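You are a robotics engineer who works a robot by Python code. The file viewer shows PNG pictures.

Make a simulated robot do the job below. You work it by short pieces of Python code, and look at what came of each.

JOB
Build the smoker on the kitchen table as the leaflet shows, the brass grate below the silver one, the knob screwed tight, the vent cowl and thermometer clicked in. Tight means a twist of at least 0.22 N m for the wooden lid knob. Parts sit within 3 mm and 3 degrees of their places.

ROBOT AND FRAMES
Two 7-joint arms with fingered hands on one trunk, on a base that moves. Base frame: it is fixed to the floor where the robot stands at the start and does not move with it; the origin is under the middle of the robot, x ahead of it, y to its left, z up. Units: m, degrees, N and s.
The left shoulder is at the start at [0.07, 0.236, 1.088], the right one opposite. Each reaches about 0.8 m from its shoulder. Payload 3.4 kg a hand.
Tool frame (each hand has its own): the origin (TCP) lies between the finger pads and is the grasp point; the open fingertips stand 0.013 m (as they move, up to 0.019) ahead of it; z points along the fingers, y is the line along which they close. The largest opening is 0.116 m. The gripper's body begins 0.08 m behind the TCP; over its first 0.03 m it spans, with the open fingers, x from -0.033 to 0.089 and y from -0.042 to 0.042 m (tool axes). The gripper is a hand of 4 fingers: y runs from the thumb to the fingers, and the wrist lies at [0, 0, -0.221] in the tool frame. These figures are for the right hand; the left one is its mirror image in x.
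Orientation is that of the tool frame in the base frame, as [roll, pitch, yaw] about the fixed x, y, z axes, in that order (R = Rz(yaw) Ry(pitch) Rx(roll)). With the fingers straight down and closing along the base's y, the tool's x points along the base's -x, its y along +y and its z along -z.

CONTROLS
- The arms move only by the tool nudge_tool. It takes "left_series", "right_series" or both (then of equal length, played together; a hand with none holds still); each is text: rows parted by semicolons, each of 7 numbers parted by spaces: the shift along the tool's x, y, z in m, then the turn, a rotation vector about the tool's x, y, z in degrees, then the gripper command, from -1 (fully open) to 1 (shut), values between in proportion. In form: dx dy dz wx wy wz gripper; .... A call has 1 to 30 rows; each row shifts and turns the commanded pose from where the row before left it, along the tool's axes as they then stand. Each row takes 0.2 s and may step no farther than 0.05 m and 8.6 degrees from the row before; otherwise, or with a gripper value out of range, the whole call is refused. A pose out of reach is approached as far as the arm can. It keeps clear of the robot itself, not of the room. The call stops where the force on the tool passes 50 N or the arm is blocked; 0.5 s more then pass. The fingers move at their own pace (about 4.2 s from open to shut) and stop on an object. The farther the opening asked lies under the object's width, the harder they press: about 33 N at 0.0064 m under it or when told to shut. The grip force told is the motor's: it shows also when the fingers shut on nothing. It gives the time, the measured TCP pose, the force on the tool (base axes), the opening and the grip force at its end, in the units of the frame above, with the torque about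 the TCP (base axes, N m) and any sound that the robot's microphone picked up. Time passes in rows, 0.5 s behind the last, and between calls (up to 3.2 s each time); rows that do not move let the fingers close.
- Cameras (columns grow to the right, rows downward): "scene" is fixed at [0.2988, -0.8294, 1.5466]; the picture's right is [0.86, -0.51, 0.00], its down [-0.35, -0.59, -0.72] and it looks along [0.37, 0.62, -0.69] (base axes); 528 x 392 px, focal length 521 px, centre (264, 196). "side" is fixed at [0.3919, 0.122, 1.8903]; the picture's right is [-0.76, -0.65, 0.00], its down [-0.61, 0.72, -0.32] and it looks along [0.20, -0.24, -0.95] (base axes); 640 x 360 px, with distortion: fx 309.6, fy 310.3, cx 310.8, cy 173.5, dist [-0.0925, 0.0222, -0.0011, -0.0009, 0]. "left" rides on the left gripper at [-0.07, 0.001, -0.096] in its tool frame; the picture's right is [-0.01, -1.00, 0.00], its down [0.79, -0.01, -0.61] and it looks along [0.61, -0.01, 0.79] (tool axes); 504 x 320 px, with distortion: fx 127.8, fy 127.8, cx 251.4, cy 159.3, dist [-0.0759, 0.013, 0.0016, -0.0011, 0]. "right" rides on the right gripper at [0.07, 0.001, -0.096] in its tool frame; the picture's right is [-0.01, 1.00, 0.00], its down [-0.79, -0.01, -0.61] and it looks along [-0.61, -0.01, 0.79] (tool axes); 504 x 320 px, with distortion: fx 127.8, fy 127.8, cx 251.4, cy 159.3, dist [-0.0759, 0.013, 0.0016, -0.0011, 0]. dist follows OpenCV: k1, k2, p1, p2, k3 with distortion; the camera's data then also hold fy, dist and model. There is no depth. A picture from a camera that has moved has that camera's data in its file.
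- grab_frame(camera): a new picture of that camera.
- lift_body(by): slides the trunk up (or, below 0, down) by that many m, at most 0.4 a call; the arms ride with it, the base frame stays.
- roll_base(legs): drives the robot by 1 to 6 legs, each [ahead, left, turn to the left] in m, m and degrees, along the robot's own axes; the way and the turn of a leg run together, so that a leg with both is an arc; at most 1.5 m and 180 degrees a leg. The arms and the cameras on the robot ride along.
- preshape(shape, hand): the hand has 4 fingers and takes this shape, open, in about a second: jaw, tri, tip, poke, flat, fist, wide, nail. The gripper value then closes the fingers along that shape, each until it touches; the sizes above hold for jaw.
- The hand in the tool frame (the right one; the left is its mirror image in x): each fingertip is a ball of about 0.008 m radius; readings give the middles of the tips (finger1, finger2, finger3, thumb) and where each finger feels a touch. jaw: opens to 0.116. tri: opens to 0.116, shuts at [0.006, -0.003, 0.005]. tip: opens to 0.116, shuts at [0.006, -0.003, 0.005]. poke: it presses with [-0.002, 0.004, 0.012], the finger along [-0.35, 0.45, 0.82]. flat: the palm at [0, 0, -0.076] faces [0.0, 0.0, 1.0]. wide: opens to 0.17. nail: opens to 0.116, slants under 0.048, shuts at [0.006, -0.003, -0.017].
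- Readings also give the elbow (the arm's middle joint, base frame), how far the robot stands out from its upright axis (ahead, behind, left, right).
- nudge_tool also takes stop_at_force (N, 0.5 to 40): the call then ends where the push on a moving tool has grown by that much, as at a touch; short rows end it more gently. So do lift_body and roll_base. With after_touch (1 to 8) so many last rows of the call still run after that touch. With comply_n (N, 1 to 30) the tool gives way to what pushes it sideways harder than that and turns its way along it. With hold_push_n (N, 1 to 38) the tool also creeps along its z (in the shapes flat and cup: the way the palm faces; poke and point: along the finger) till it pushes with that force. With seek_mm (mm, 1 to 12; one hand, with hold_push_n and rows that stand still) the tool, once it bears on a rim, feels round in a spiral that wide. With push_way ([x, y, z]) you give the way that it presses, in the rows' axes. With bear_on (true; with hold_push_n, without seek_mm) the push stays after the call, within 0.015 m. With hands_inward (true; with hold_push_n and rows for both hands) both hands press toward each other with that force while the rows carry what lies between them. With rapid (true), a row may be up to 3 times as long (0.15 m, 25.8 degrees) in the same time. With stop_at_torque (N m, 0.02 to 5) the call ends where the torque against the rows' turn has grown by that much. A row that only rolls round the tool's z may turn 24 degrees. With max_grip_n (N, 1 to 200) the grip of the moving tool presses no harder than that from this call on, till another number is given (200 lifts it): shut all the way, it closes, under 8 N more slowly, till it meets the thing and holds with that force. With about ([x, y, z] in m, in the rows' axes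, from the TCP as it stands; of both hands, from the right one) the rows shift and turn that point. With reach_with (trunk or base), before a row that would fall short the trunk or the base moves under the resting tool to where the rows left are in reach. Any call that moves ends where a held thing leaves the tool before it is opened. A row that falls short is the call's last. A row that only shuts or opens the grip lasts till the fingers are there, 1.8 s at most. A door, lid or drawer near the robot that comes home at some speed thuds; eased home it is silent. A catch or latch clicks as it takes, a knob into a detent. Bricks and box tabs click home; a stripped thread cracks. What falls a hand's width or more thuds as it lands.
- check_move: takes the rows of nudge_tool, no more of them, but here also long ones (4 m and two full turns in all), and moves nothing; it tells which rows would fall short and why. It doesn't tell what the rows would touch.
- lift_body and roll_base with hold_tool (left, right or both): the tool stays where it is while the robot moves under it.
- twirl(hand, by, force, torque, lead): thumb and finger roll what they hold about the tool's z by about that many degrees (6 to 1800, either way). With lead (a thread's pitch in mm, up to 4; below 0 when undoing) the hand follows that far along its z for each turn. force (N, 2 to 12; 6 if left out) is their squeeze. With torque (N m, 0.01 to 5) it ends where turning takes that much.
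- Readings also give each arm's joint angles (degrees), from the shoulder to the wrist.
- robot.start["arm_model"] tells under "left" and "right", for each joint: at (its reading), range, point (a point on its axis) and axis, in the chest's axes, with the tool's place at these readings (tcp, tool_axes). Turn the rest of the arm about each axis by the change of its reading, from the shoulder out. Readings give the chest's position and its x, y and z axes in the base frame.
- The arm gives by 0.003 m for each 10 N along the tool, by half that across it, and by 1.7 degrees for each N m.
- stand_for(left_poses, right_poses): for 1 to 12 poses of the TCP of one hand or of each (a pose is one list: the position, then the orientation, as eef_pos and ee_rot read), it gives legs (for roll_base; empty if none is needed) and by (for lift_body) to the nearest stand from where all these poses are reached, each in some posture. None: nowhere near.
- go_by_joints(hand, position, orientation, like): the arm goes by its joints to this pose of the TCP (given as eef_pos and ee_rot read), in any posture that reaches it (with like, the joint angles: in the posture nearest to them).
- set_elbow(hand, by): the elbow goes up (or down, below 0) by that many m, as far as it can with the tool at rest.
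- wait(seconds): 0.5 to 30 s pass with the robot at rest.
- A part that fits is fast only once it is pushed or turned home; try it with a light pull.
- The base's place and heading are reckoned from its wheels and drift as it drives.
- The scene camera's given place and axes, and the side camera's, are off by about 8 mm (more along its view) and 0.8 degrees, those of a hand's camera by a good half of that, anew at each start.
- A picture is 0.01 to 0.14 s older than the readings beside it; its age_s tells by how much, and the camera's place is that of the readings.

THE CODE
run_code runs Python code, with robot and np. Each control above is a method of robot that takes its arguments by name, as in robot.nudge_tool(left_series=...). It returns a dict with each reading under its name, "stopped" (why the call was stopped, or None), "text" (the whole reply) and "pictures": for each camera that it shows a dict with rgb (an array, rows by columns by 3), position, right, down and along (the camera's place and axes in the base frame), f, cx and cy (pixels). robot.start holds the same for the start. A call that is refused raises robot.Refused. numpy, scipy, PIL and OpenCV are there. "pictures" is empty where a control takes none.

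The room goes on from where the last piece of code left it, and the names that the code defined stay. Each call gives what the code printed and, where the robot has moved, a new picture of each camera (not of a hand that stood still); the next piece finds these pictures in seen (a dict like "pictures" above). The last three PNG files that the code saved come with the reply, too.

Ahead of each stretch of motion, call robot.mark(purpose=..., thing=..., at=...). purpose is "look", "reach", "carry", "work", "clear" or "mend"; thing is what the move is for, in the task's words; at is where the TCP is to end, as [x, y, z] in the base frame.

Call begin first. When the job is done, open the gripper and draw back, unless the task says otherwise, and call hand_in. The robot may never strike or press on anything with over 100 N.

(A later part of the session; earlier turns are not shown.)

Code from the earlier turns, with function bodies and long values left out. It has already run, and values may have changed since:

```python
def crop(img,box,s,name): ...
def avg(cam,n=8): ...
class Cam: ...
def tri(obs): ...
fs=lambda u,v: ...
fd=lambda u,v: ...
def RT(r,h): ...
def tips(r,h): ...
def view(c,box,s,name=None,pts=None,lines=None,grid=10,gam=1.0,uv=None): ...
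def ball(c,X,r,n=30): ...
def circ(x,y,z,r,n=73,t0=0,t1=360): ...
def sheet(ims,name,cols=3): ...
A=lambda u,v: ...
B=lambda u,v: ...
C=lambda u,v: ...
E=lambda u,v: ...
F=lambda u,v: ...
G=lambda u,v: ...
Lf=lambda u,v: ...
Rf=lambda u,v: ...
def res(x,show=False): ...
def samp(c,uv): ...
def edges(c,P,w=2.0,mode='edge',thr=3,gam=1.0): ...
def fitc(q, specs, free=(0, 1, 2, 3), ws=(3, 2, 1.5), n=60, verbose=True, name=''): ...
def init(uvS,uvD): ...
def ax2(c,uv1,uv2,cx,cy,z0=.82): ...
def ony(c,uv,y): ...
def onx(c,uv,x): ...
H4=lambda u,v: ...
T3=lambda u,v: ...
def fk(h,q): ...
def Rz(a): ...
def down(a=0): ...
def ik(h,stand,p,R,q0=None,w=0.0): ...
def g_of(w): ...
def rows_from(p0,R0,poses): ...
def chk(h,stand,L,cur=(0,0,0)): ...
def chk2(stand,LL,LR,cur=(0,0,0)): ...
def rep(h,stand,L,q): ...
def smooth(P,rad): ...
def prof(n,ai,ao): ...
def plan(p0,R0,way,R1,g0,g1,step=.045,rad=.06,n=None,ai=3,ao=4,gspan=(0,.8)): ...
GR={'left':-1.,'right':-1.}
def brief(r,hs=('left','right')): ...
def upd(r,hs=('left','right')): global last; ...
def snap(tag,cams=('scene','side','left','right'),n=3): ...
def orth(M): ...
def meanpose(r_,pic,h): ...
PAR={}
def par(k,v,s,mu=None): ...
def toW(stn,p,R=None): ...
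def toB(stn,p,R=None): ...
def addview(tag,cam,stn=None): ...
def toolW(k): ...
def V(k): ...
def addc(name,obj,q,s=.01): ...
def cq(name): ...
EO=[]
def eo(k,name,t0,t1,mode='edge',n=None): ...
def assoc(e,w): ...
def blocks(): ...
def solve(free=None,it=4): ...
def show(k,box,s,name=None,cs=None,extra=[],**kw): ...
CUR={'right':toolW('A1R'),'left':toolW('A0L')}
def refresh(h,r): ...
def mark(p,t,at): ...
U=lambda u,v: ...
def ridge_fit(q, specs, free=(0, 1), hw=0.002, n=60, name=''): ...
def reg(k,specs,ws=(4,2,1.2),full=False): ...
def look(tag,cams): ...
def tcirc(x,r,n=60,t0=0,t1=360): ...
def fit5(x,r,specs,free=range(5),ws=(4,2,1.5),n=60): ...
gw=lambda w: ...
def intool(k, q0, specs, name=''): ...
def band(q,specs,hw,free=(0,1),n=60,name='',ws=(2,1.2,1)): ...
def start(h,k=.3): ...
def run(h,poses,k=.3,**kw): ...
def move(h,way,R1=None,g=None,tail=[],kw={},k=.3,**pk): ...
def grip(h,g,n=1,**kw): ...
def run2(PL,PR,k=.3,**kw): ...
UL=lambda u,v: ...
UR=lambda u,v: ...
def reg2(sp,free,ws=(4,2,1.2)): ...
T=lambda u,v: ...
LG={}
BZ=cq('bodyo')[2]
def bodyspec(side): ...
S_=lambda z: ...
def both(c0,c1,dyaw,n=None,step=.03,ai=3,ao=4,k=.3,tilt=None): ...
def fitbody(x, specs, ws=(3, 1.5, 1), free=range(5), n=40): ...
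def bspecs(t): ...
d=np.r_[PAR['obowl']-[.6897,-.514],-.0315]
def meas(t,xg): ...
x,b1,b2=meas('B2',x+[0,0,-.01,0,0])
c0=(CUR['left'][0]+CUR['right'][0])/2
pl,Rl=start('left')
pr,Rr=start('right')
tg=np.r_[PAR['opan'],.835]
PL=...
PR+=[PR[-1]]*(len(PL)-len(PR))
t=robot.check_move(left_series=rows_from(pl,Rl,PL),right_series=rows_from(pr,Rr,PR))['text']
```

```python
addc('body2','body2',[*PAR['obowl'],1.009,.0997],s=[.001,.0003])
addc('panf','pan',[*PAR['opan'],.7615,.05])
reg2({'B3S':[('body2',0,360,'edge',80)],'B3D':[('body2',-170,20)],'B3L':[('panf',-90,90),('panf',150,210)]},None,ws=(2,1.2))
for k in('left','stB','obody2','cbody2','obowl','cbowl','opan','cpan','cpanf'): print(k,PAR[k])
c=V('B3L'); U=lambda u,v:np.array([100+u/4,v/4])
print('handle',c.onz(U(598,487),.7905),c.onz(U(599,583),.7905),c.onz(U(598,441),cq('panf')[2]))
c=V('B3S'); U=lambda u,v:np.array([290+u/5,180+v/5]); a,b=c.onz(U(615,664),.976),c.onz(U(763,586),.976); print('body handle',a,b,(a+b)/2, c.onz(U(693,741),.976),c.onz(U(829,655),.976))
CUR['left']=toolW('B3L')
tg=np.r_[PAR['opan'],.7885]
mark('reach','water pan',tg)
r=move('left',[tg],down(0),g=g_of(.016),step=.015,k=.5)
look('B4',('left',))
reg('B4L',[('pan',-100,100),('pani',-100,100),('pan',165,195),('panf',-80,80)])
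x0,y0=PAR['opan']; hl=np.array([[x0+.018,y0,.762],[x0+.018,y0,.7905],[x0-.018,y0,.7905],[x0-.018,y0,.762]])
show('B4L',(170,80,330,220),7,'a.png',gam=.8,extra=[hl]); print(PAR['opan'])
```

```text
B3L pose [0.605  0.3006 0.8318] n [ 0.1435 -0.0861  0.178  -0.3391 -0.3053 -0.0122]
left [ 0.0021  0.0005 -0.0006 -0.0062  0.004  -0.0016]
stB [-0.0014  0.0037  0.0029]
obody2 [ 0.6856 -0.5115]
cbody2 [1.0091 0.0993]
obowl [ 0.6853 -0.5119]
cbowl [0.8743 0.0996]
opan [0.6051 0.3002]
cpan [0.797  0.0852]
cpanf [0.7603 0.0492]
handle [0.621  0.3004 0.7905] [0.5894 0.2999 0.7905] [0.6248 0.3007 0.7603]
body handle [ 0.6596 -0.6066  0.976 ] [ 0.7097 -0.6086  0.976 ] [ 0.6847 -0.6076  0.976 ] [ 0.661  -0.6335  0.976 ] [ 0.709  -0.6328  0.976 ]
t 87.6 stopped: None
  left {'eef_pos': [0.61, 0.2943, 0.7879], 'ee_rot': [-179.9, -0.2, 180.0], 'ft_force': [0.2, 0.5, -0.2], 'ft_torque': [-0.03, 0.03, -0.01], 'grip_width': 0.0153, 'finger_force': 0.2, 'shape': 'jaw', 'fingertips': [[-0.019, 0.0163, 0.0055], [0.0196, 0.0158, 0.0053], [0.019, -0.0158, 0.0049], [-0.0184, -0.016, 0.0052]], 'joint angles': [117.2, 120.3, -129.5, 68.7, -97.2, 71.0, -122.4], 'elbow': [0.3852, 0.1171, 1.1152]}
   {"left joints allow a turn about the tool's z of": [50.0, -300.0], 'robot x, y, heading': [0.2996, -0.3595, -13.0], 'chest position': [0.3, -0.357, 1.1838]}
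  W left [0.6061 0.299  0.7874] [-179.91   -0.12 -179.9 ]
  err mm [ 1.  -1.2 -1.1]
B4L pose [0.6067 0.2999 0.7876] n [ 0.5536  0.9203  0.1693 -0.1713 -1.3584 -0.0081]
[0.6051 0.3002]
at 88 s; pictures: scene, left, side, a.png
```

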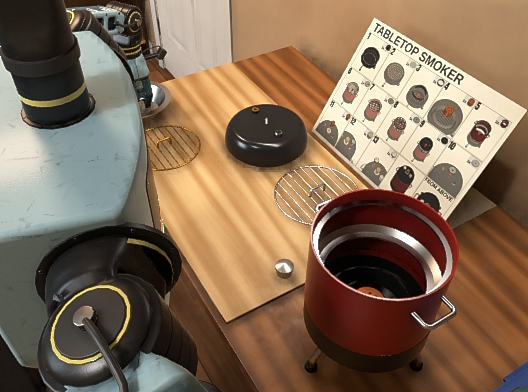

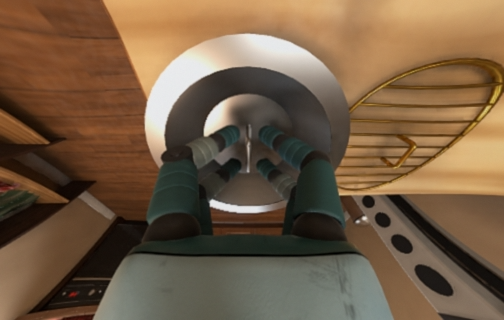

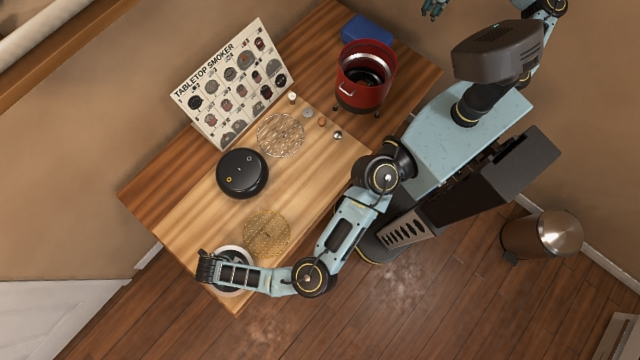

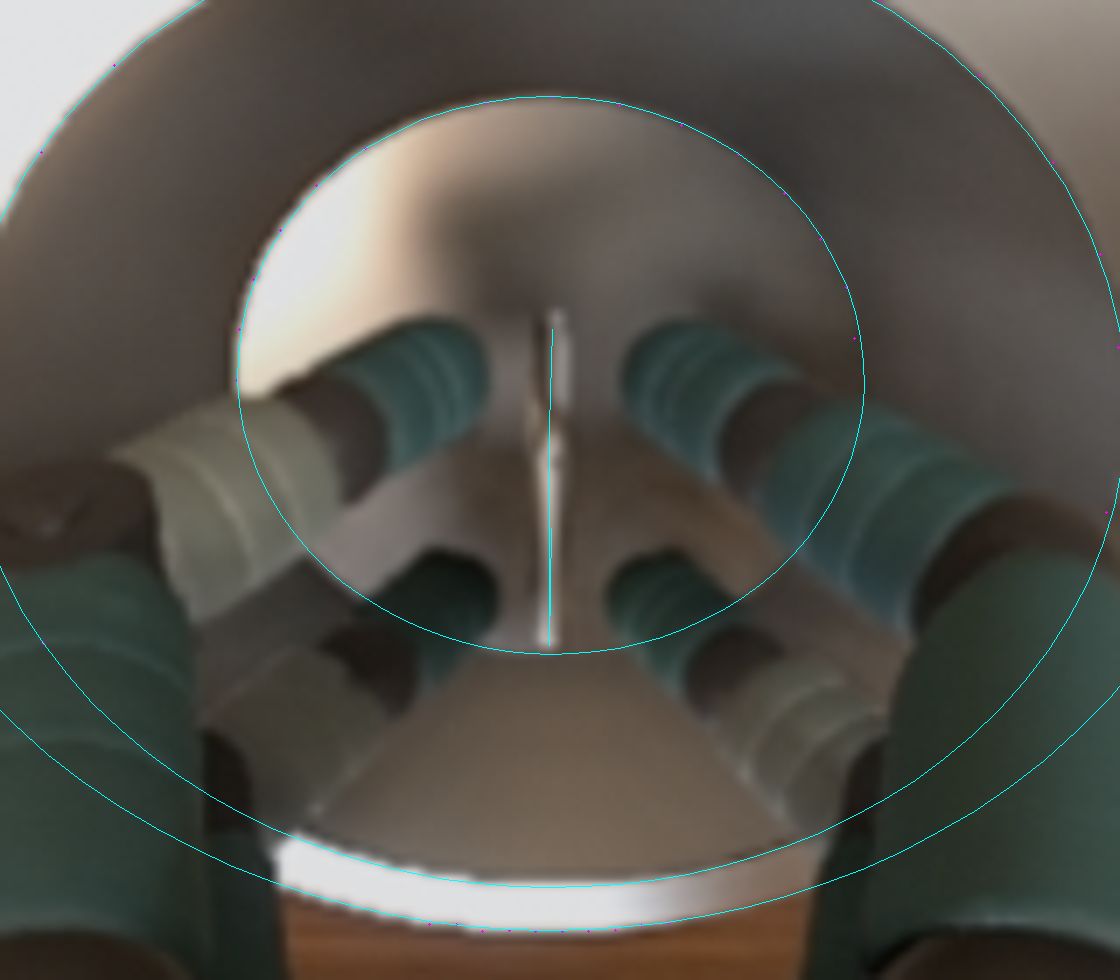

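```python
CUR['left']=toolW('B4L')
tg=np.r_[PAR['opan'],.7876]
r=move('left',[tg],down(0),n=1,k=.9,tail=[1.,1.,1.],kw=dict(max_grip_n=7))
look('B5',('left',))
reg('B5L',[('pan',-100,100),('pani',-100,100),('pan',165,195),('panf',-80,80)])
show('B5L',(120,20,380,230),4.5,'a.png',gam=.8,extra=[hl])
EO[:]=[e for e in EO if e['k']!='B5L']
```

```text
t 89.3 stopped: None
  left {'eef_pos': [0.609, 0.297, 0.7866], 'ee_rot': [-180.0, -0.1, 180.0], 'ft_force': [-0.1, 0.5, -0.1], 'mean force': [0.09, -0.4, -0.14], 'ft_torque': [-0.01, -0.01, -0.01], 'grip_width': 0.0008, 'finger_force': 7.4, 'shape': 'jaw', 'fingertips': [[-0.0187, 0.007, 0.0034], [0.0192, 0.0077, 0.0036], [0.0188, -0.008, 0.0065], [-0.0184, -0.0084, 0.0037]], 'touch': [[-0.0184, 0.0028, 0.0046], [0.0171, 0.0027, 0.0051], [0.017, -0.0026, 0.0055], [-0.018, -0.0027, 0.0042]], 'joint angles': [117.1, 120.5, -129.7, 68.6, -97.1, 70.7, -122.7], 'elbow': [0.383, 0.1174, 1.1116]}
   {"left joints allow a turn about the tool's z of": [50.0, -300.0], 'robot x, y, heading': [0.2996, -0.3595, -13.0], 'chest position': [0.2999, -0.3569, 1.1837]}
  W left [0.6045 0.3008 0.7864] [-179.94   -0.04 -179.86]
  err mm [-0.6  0.6 -1.2]
B5L pose [0.6046 0.3002 0.786 ] n [ 0.0931 -0.5839 -0.4231 -0.5195 -1.0554 -0.0085]
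at 89 s; pictures: scene, left, side, a.png
```

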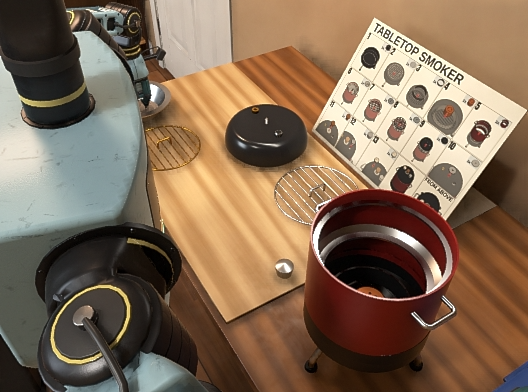

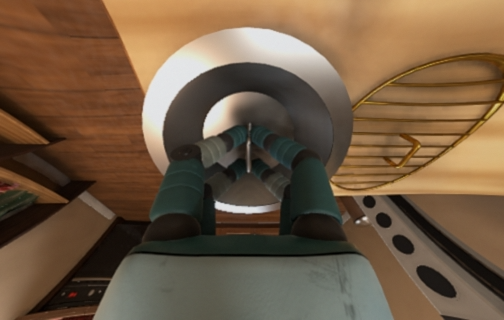

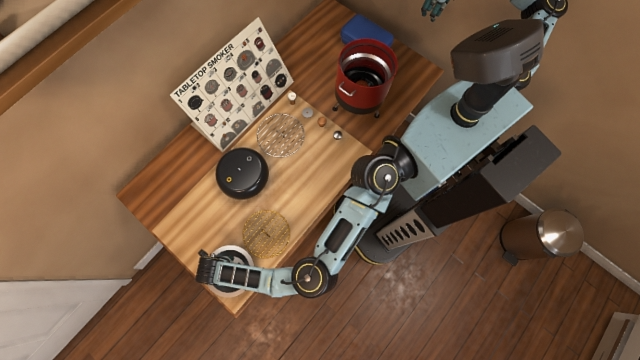

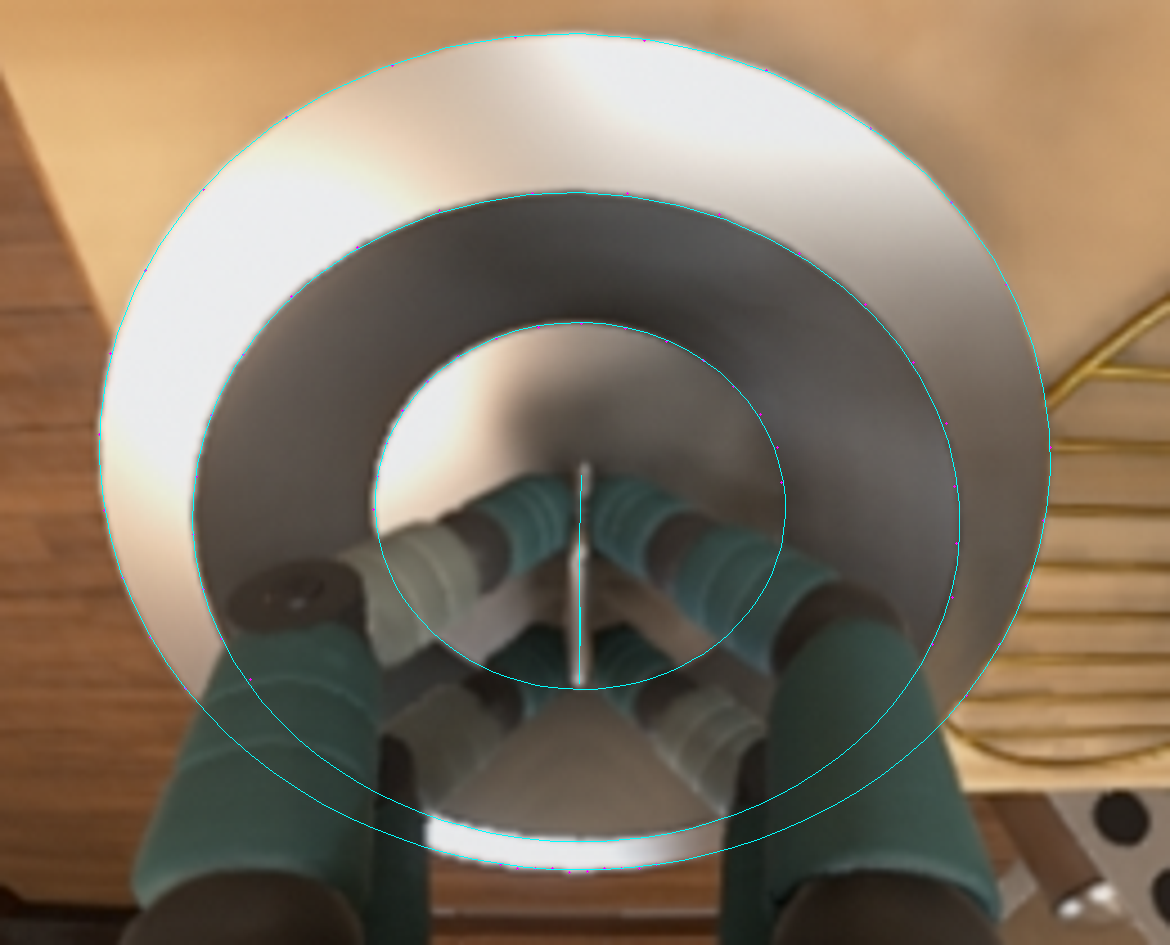

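```python
b2=PAR['obody2']
mark('carry','water pan',[*b2,.918])
p0=start('left')[0]
r=move('left',[p0+[0,0,.03]],n=3,ao=1.5,kw=dict(max_grip_n=10))
look('B6',('left',))
pspec=lambda k:[(k,0,.0852,-100,100),(k,0,cq('pani')[3],-100,100),(k,0,.0852,165,195),(k,0,cq('pani')[3],165,195),(k,cq('panf')[2]-cq('pan')[2],cq('panf')[3],-80,80)]
p,R=toolW('B6L'); x,P=fitbody([*(p+[0,0,.011]),0,0],pspec('B6L')); off=R.T@(x[:3]-p); print(off)
ps=plan(*start('left'),[[p0[0]+.01,p0[1]-.01,.89],[.76,-.08,1.02],[*b2,1.125],[*b2,1.055]],down(0),1,1,rad=[.06,.2,.05],step=.042,ai=2,ao=6)
t=robot.check_move(left_series=rows_from(*start('left'),ps))['text']; print(len(ps),t)
print(np.array([q[0] for q in ps])[-12:])
if t.startswith('every') and np.abs(np.degrees(x[3:])).max()<3 and abs(off[2]+.011)<.002:
    r=run('left',ps)
    look('B7',('scene','side','left','right'))
    p,R=toolW('B7L'); x,P=fitbody([*(p+R@off),0,0],pspec('B7L')); print(R.T@(x[:3]-p))
    show('B7L',(80,0,420,260),4,'a.png',cs=['body2'],extra=[P(x,0,.0852,0,360)],gam=.7)
    show('B7S',(290,120,490,340),5,'b.png',cs=['body2'],extra=[P(x,0,.0852,0,360)],gam=.7)
```

```text
t 90.5 stopped: None
  left {'eef_pos': [0.6079, 0.2975, 0.8155], 'ee_rot': [-180.0, -0.1, 180.0], 'ft_force': [-0.4, 0.9, -0.9], 'ft_torque': [0.01, 0.05, 0.04], 'grip_width': 0.0019, 'finger_force': 10.0, 'shape': 'jaw', 'fingertips': [[-0.0187, 0.007, 0.0034], [0.0193, 0.0073, 0.0032], [0.0188, -0.0076, 0.0039], [-0.0189, -0.0085, 0.0041]], 'touch': [[-0.0177, 0.0037, 0.0042], [0.0165, 0.0019, 0.0039], [0.0179, -0.0022, 0.0042], [-0.0178, -0.0016, 0.004]], 'joint angles': [114.4, 122.0, -122.3, 72.1, -98.8, 75.7, -121.9], 'elbow': [0.3754, 0.1192, 1.1178]}
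   {"left joints allow a turn about the tool's z of": [50.0, -300.0], 'robot x, y, heading': [0.2996, -0.3595, -13.0], 'chest position': [0.2994, -0.3572, 1.1838]}
  W left [0.6045 0.3015 0.8157] [-179.97   -0.05 -179.87]
  err mm [-0.4  1.1 -1.5]
fit [0.6056 0.3017 0.8271] tilt [-0.48  0.42] [(40, -0.02), (35, 0.18), (40, 0.19), (40, -0.16), (40, -0.1)]
[-0.0011  0.0001 -0.0113]
27 every row is in reach
left fingertips at the last pose, as now bent (base frame): [[0.704, -0.509, 1.052], [0.666, -0.51, 1.052], [0.666, -0.525, 1.052], [0.704, -0.525, 1.052]]
[[ 0.7328 -0.23    1.0562]
 [ 0.7272 -0.2698  1.0662]
 [ 0.7204 -0.3094  1.0758]
 [ 0.7136 -0.3491  1.0855]
 [ 0.7068 -0.3888  1.0951]
 [ 0.6999 -0.4285  1.1048]
 [ 0.6934 -0.4662  1.1139]
 [ 0.6881 -0.4972  1.1111]
 [ 0.6858 -0.5101  1.0901]
 [ 0.6856 -0.5115  1.0716]
 [ 0.6856 -0.5115  1.0598]
 [ 0.6856 -0.5115  1.055 ]]
t 97.3 stopped: None
  left {'eef_pos': [0.6844, -0.5172, 1.0576], 'ee_rot': [-180.0, -0.1, 180.0], 'ft_force': [0.8, -0.1, -1.7], 'ft_torque': [0.03, -0.02, 0.0], 'grip_width': 0.0015, 'finger_force': 10.2, 'shape': 'jaw', 'fingertips': [[-0.0187, 0.0069, 0.0042], [0.0193, 0.0073, 0.0032], [0.0188, -0.0076, 0.0039], [-0.0177, -0.0072, 0.0035]], 'touch': [[-0.0183, 0.0025, 0.0043], [0.0169, 0.0019, 0.0041], [0.0175, -0.0037, 0.0044], [-0.0172, -0.0028, 0.0041]], 'joint angles': [112.2, 4.7, -96.5, 85.6, -67.7, 87.2, 2.3], 'elbow': [0.6707, -0.208, 1.283]}
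   {"left joints allow a turn about the tool's z of": [170.0, -200.0], 'robot x, y, heading': [0.2996, -0.3595, -13.0], 'chest position': [0.301, -0.3607, 1.182]}
  W left [ 0.6835 -0.5123  1.0573] [-179.95   -0.07 -179.85]
  err mm [-2.1 -0.8  2.3]
fit [ 0.6846 -0.5131  1.0683] tilt [0.55 0.31] [(38, -0.1), (38, 0.29), (40, 0.1), (40, -0.2), (40, -0.15)]
[-0.001  -0.0007 -0.0111]
at 97 s; pictures: scene, left, side, a.png, b.png
```

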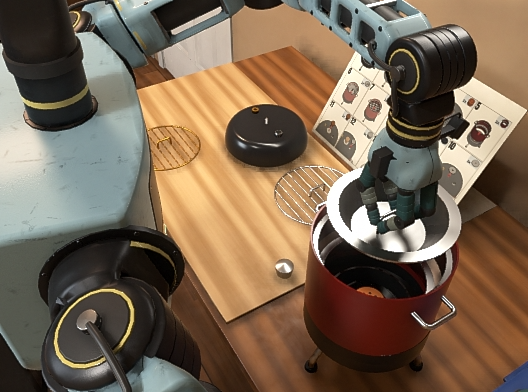

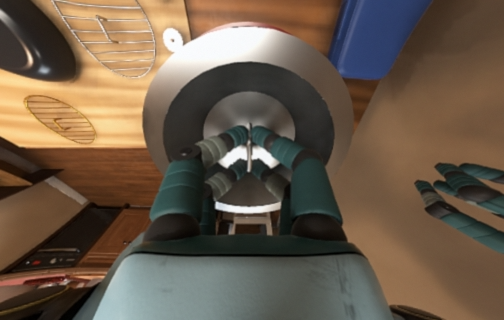

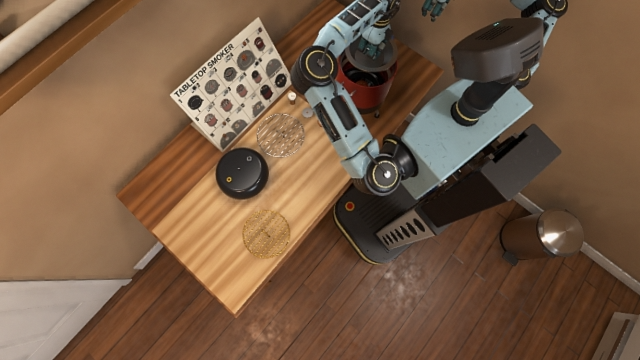

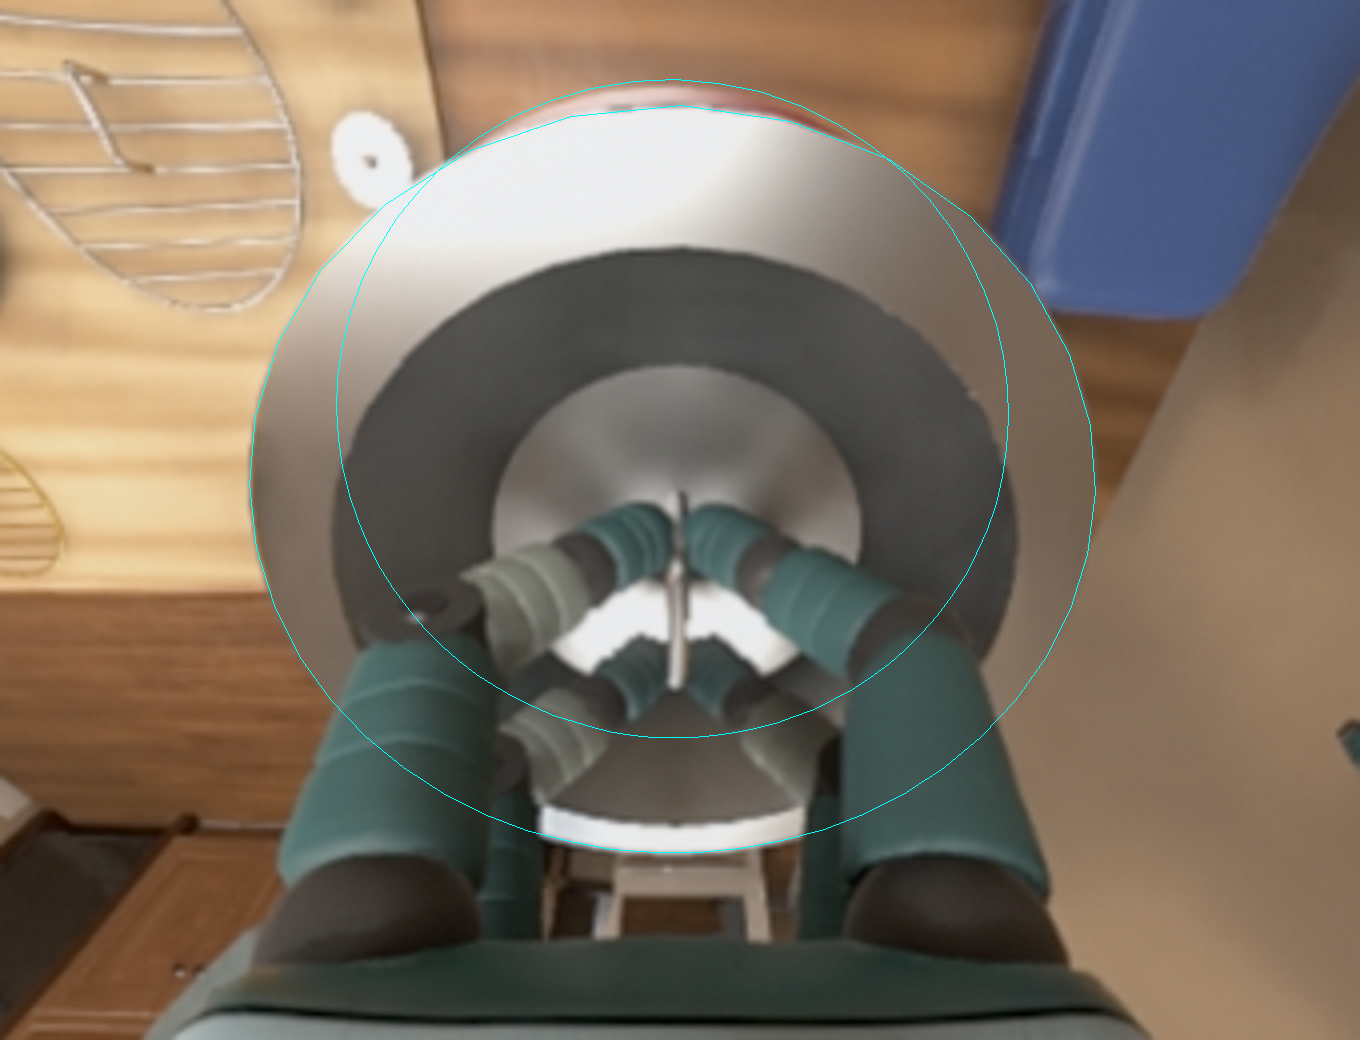

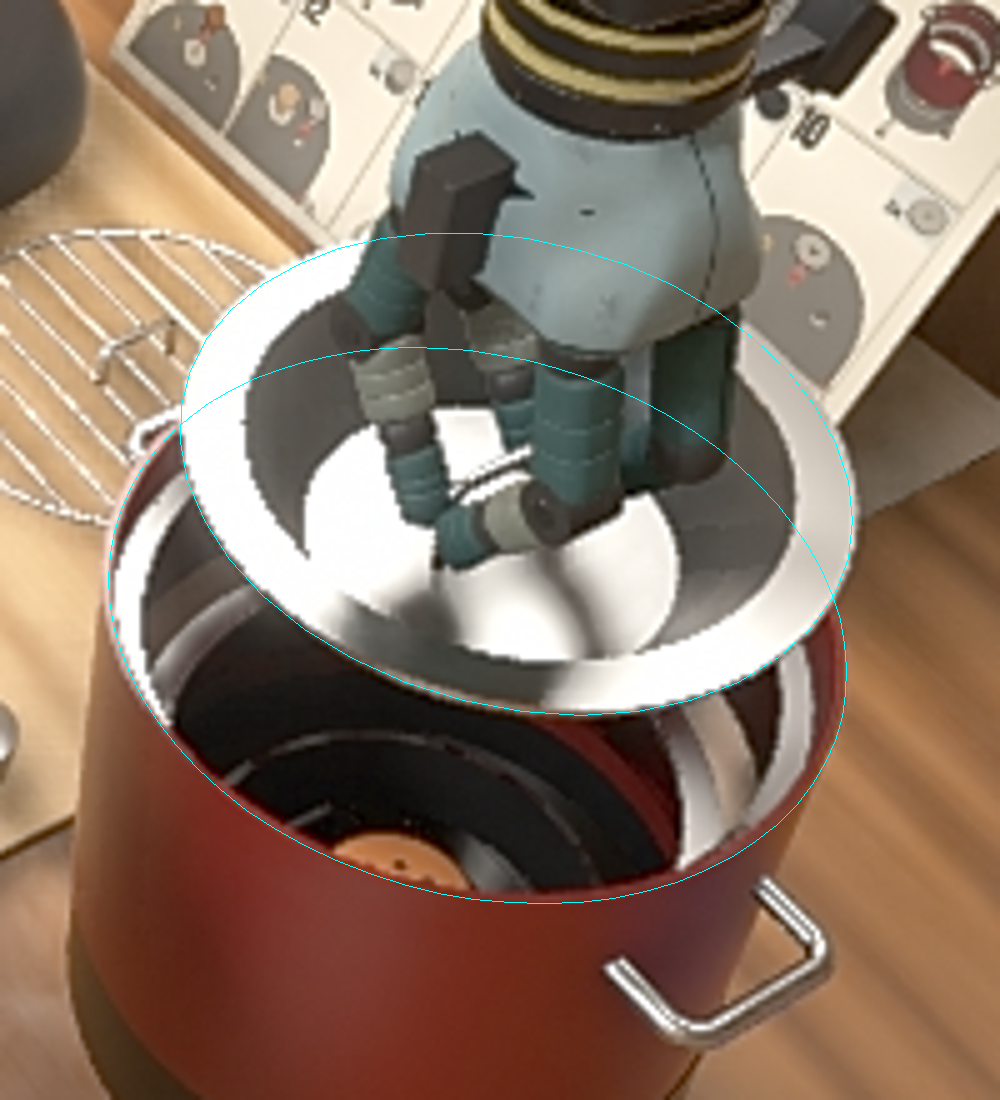

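```python
off=np.array([-.001,-.0005,-.0111]); b2=PAR['obody2']
tg=np.r_[b2,.998]-down(0)@off
r=move('left',[tg],down(0),step=.02,k=.5)
look('B8',('scene','left'))
DZ=cq('body2')[2]-BZ
addc('utop','body2',[*b2,LG['u top'][2]+DZ,LG['u top'][3]],s=.001); addc('uin','body2',[*b2,.9895,.0875],s=.001); addc('body2i','body2',[*b2,1.009,.0967],s=.0005)
RB=[('body2',50,110),('body2',250,310),('body2',170,190)]
reg('B8L',RB)
p,R=toolW('B8L'); x,P=fitbody([*(p+R@off),0,0],pspec('B8L'),ws=(1.5,1)); print(R.T@(x[:3]-p),b2)
fitbody(x,[('B8S',0,cq('pani')[3],130,330)],free=(0,1),ws=(1.5,1))
show('B8L',(60,0,440,260),4,'a.png',cs=['body2','utop','uin'],extra=[circ(*x[:3],.0852)],gam=.7)
```

```text
t 99.2 stopped: None
  left {'eef_pos': [0.6851, -0.5176, 0.9865], 'ee_rot': [179.9, -0.1, 180.0], 'ft_force': [0.1, -0.6, -2.1], 'ft_torque': [0.02, -0.02, -0.01], 'grip_width': 0.0013, 'finger_force': 10.3, 'shape': 'jaw', 'fingertips': [[-0.0187, 0.0069, 0.0042], [0.0195, 0.0079, 0.0036], [0.0188, -0.0076, 0.0039], [-0.0177, -0.0072, 0.0035]], 'touch': [[-0.0176, 0.0026, 0.0046], [0.0168, 0.0026, 0.0042], [0.0166, -0.0021, 0.0041], [-0.0187, -0.0027, 0.0038]], 'joint angles': [106.9, 4.4, -102.8, 88.7, -72.7, 79.2, 4.0], 'elbow': [0.6759, -0.2121, 1.258]}
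   {"left joints allow a turn about the tool's z of": [170.0, -190.0], 'robot x, y, heading': [0.2996, -0.3595, -13.0], 'chest position': [0.3017, -0.3614, 1.1842]}
  W left [ 0.6836 -0.512   0.9861] [ 179.97   -0.04 -179.86]
  err mm [-0.9 -1.  -0.8]
B8L pose [ 0.6843 -0.5121  0.9866] n [ 0.6941 -0.0836  0.5311  0.1627  0.1975 -0.0008]
fit [ 0.6853 -0.5125  0.9979] tilt [0.08 0.12] [(39, -0.02), (38, 0.27), (40, -0.0), (40, -0.11), (40, -0.07)]
[-0.001  -0.0003 -0.0113] [ 0.6856 -0.5115]
fit [ 0.6864 -0.5117  0.9979] tilt [0.08 0.12] [(39, -0.07)]
at 99 s; pictures: scene, left, side, a.png
```

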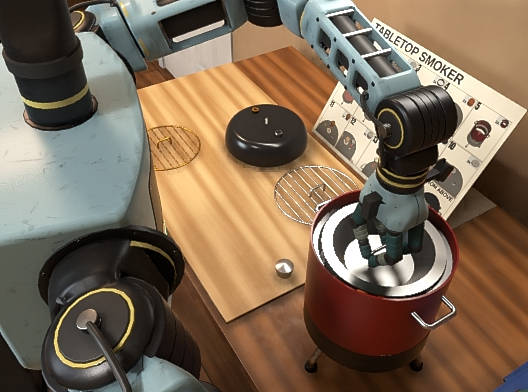

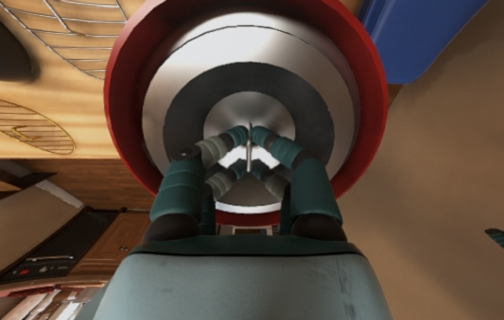

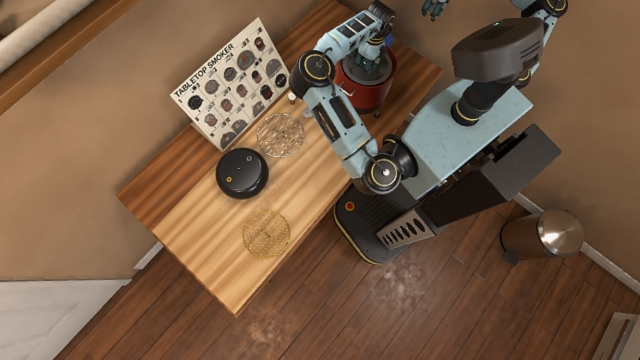

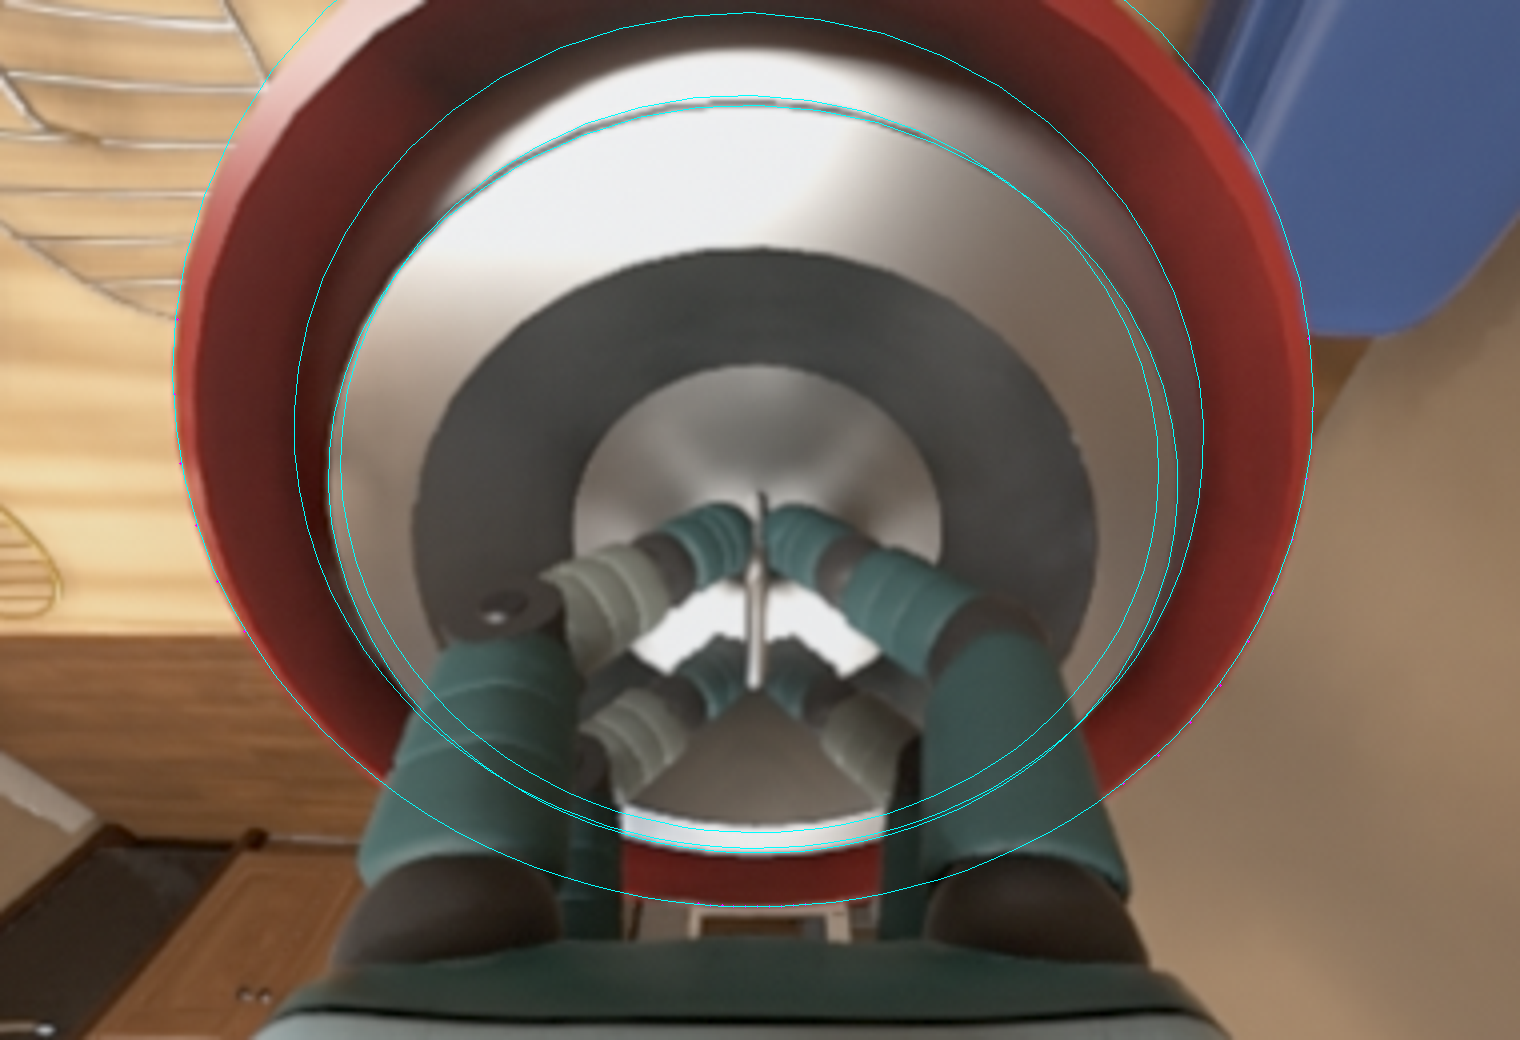

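```python
CUR['left']=toolW('B8L')
tg=np.r_[b2,.9255]-down(0)@off+[-.0002,-.0002,0]
mark('carry','water pan',tg)
r=move('left',[tg],down(0),n=15,ai=1.5,ao=3,k=.5,kw=dict(stop_at_force=3))
look('B9',('scene','left'))
p,R=toolW('B9L'); x,P=fitbody([*(p+R@off),0,0],pspec('B9L'),ws=(2,1.5,1)); print(R.T@(x[:3]-p),b2)
show('B9L',(60,0,440,260),4,'a.png',cs=['uin'],extra=[circ(*x[:3],.0852),circ(*b2,LG['l top'][2]+DZ,LG['l top'][3])],gam=.7)
```

```text
t 102.9 stopped: stopped in row 15 (left hand): the force on the tool changed by as much as was asked; the commanded pose now lies on the row's line, as far along as the tool got
  left {'eef_pos': [0.6853, -0.5175, 0.9197], 'ee_rot': [-180.0, -0.1, 180.0], 'ft_force': [-0.4, -0.2, 0.3], 'ft_torque': [-0.02, 0.01, 0.0], 'grip_width': 0.0007, 'finger_force': 9.7, 'shape': 'jaw', 'fingertips': [[-0.0193, 0.008, 0.0039], [0.0191, 0.0075, 0.0039], [0.0188, -0.0076, 0.0039], [-0.0177, -0.0072, 0.0035]], 'touch': [[-0.0172, 0.0019, 0.0046], [0.0171, 0.0013, 0.0037], [0.017, -0.0017, 0.0039], [-0.0177, -0.0034, 0.0039]], 'joint angles': [100.6, 2.7, -108.1, 88.0, -78.4, 72.9, 5.1], 'elbow': [0.6788, -0.2223, 1.2274]}
   {"left joints allow a turn about the tool's z of": [170.0, -170.0], 'robot x, y, heading': [0.2996, -0.3595, -13.0], 'chest position': [0.3015, -0.3613, 1.1842], 'stopped in row 15 (left hand)': "the force on the tool changed by as much as was asked; the commanded pose now lies on the row's line, as far along as the tool got"}
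  W left [ 0.6835 -0.5131  0.919 ] [-179.97   -0.07 -179.91]
  err mm [-0.9 -1.9  4.6]
fit [ 0.6844 -0.5136  0.9301] tilt [0.13 0.1 ] [(40, -0.06), (33, 0.46), (40, -0.08), (40, -0.1), (40, -0.11)]
[-0.0009 -0.0005 -0.0111] [ 0.6856 -0.5115]
at 103 s; pictures: scene, left, side, a.png
```

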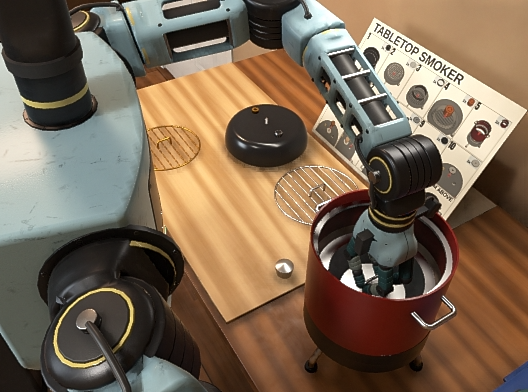

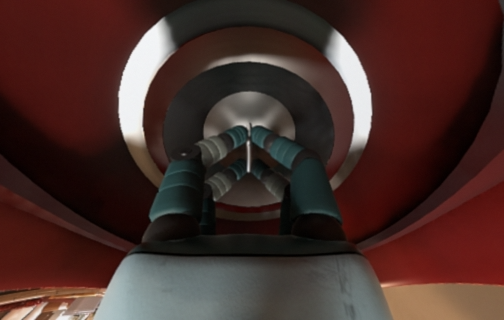

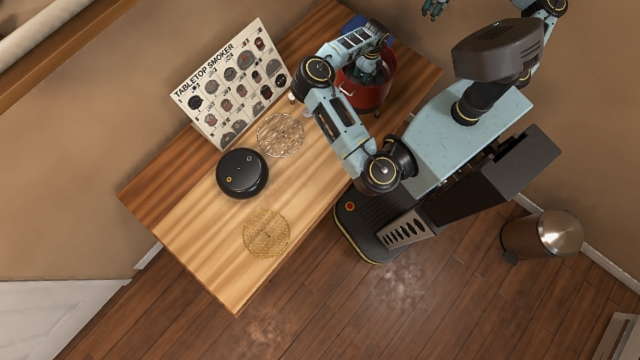

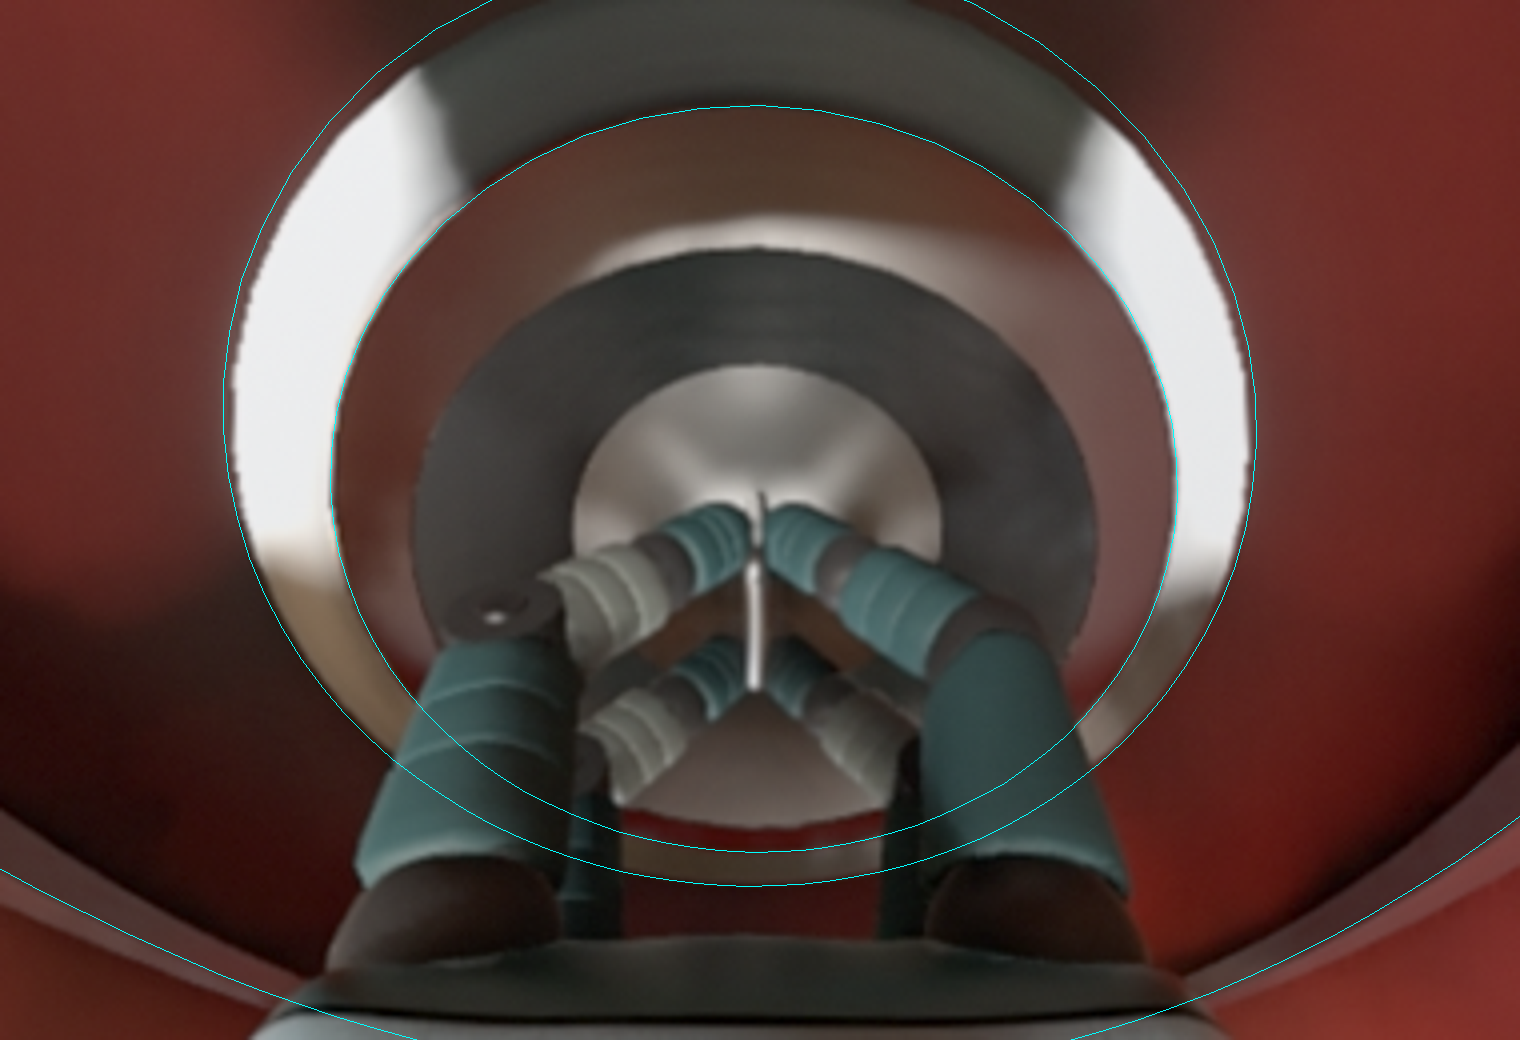

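```python
q=fitc([*b2,.935,.0965],[(V('B9L'),-110,-30,'edge'),(V('B9L'),30,110,'edge'),(V('B9L'),168,192,'edge')],free=(0,1,2),ws=(4,2,1.2),name='cone top')
print(x[:2]-q[:2])
```

```text
cone top [ 0.6832 -0.5115  0.9345  0.0965] n 180 mad 0.1
[ 0.0012 -0.0021]
at 103 s; pictures: none, as the robot has not moved
```

```python
p0=CUR['left'][0]; tg=p0+[0,.0019,-.0002]
mark('carry','water pan',tg)
r=move('left',[tg],n=2)
mark('clear','water pan',tg)
grip('left',g_of(.014))
look('B10',('left',))
p,R=toolW('B10L'); x,P=fitbody([*(p+R@off),0,0],pspec('B10L'),ws=(2,1.5,1))
q=fitc([*b2,.935,.0965],[(V('B10L'),-110,-30,'edge'),(V('B10L'),30,110,'edge'),(V('B10L'),168,192,'edge')],free=(0,1,2),ws=(4,2,1.2),name='cone top'); print(x[:2]-q[:2])
if np.linalg.norm(x[:2]-q[:2])<.002:
    p0=start('left')[0]; tg=np.array([.601,.125,.825])
    ps=plan(*start('left'),[[p0[0],p0[1],1.075],[.74,-.15,1.0],[tg[0],tg[1],.885],tg],down(0),GR['left'],g_of(.022),rad=[.05,.15,.04],step=.048,gspan=(.3,.6),ao=5)
    t=robot.check_move(left_series=rows_from(*start('left'),ps))['text']; print(len(ps),t); print(np.array([q[0] for q in ps])[:10])
    if t.startswith('every'):
        mark('reach','brass grate',tg); r=run('left',ps)
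        look('B11',('scene','side','left'))
        qb=band([.601,.125,.7605,.0835],[(V('B11L'),-110,110),(V('B11L'),165,195)],.002,free=(0,1,3),name='bg',ws=(3,2,1.2,1))
        show('B11L',(100,0,400,240),4,'a.png',gam=.8,cs=[],extra=[circ(*qb)])
        show('B11S',(290,180,480,392),5,'b.png',cs=['body2'],extra=[circ(*b2,.9295,.0852),circ(*b2,.9295,.0697)],gam=.7)
        fitbody([*b2,.9295,0,0],[('B11S',0,.0697,-20,110),('B11S',0,.0852,0,90),('B11D',0,.0697,-150,30)],free=(0,1,2),ws=(1.5,1))
```

```text
t 104.0 stopped: None
  left {'eef_pos': [0.6853, -0.5154, 0.9196], 'ee_rot': [-180.0, -0.1, 180.0], 'ft_force': [-0.4, -0.1, -1.1], 'ft_torque': [0.01, 0.0, -0.01], 'grip_width': 0.0013, 'finger_force': 10.0, 'shape': 'jaw', 'fingertips': [[-0.0193, 0.008, 0.0039], [0.0191, 0.0075, 0.0039], [0.0193, -0.0075, 0.0042], [-0.0177, -0.0072, 0.0035]], 'touch': [[-0.0179, 0.0032, 0.004], [0.0176, 0.0026, 0.0044], [0.0173, -0.002, 0.0042], [-0.0179, -0.0017, 0.0037]], 'joint angles': [100.7, 3.1, -108.2, 88.6, -78.4, 72.8, 5.3], 'elbow': [0.6837, -0.2199, 1.2255]}
   {"left joints allow a turn about the tool's z of": [170.0, -170.0], 'robot x, y, heading': [0.2996, -0.3595, -13.0], 'chest position': [0.3018, -0.3613, 1.1842]}
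  W left [ 0.6844 -0.5104  0.92  ] [-179.97   -0.01 -179.86]
  err mm [0.9 0.8 1.2]
t 105.0 stopped: None
  left {'eef_pos': [0.6853, -0.5143, 0.9194], 'ee_rot': [179.9, -0.1, 180.0], 'ft_force': [-1.5, -0.9, -0.2], 'mean force': [0.07, -0.09, 0.05], 'ft_torque': [-0.01, 0.02, -0.03], 'grip_width': 0.0152, 'finger_force': 0.2, 'shape': 'jaw', 'fingertips': [[-0.0185, 0.0145, 0.0047], [0.0186, 0.0146, 0.004], [0.019, -0.0149, 0.0054], [-0.019, -0.0151, 0.004]], 'joint angles': [100.7, 3.2, -108.2, 88.8, -78.5, 72.8, 5.4], 'elbow': [0.6822, -0.2187, 1.2256]}
   {"left joints allow a turn about the tool's z of": [170.0, -170.0], 'robot x, y, heading': [0.2996, -0.3595, -13.0], 'chest position': [0.3016, -0.3612, 1.1842]}
  W left [ 0.6839 -0.5099  0.919 ] [ 179.96   -0.04 -179.89]
  err mm [0.5 1.3 0.2]
fit [ 0.6851 -0.5108  0.9306] tilt [0.06 0.17] [(35, -0.06), (31, 0.46), (40, 0.05), (40, -0.11), (40, -0.1)]
cone top [ 0.6839 -0.5113  0.9351  0.0965] n 177 mad 0.1
[0.0012 0.0005]
22 every row is in reach
left fingertips at the last pose, as now bent (base frame): [[0.628, 0.137, 0.821], [0.59, 0.137, 0.821], [0.59, 0.107, 0.82], [0.628, 0.107, 0.821]]
[[ 0.6836 -0.5108  0.93  ]
 [ 0.6836 -0.5108  0.957 ]
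 [ 0.6836 -0.5108  0.9998]
 [ 0.6841 -0.5074  1.047 ]
 [ 0.6902 -0.4689  1.066 ]
 [ 0.6974 -0.4228  1.0567]
 [ 0.7046 -0.3767  1.0471]
 [ 0.7118 -0.3306  1.0375]
 [ 0.7188 -0.2846  1.0279]
 [ 0.7229 -0.2384  1.0173]]
t 110.8 stopped: None
  left {'eef_pos': [0.609, 0.1231, 0.8265], 'ee_rot': [179.9, 0.0, 179.3], 'ft_force': [0.0, -0.1, 0.4], 'ft_torque': [0.0, 0.01, -0.03], 'grip_width': 0.0223, 'finger_force': 0.0, 'shape': 'jaw', 'fingertips': [[-0.019, 0.0184, 0.0056], [0.0193, 0.0181, 0.005], [0.0192, -0.0189, 0.0048], [-0.0192, -0.0188, 0.0039]], 'joint angles': [104.3, 133.3, -121.0, 116.7, -108.5, 76.5, -89.0], 'elbow': [0.3146, 0.1045, 1.1264]}
   {"left joints allow a turn about the tool's z of": [80.0, -270.0], 'robot x, y, heading': [0.2996, -0.3595, -13.0], 'chest position': [0.2988, -0.3566, 1.1833]}
  W left [0.6055 0.1267 0.8264] [179.89   0.09 179.46]
  err mm [4.5 1.7 1.4]
bg [0.6009 0.1271 0.7605 0.0836] 37 0.11
fit [ 0.6845 -0.5108  0.9329] tilt [0. 0.] [(33, 0.14), (38, -0.2), (40, 0.16)]
at 111 s; pictures: scene, left, side, a.png, b.png
```

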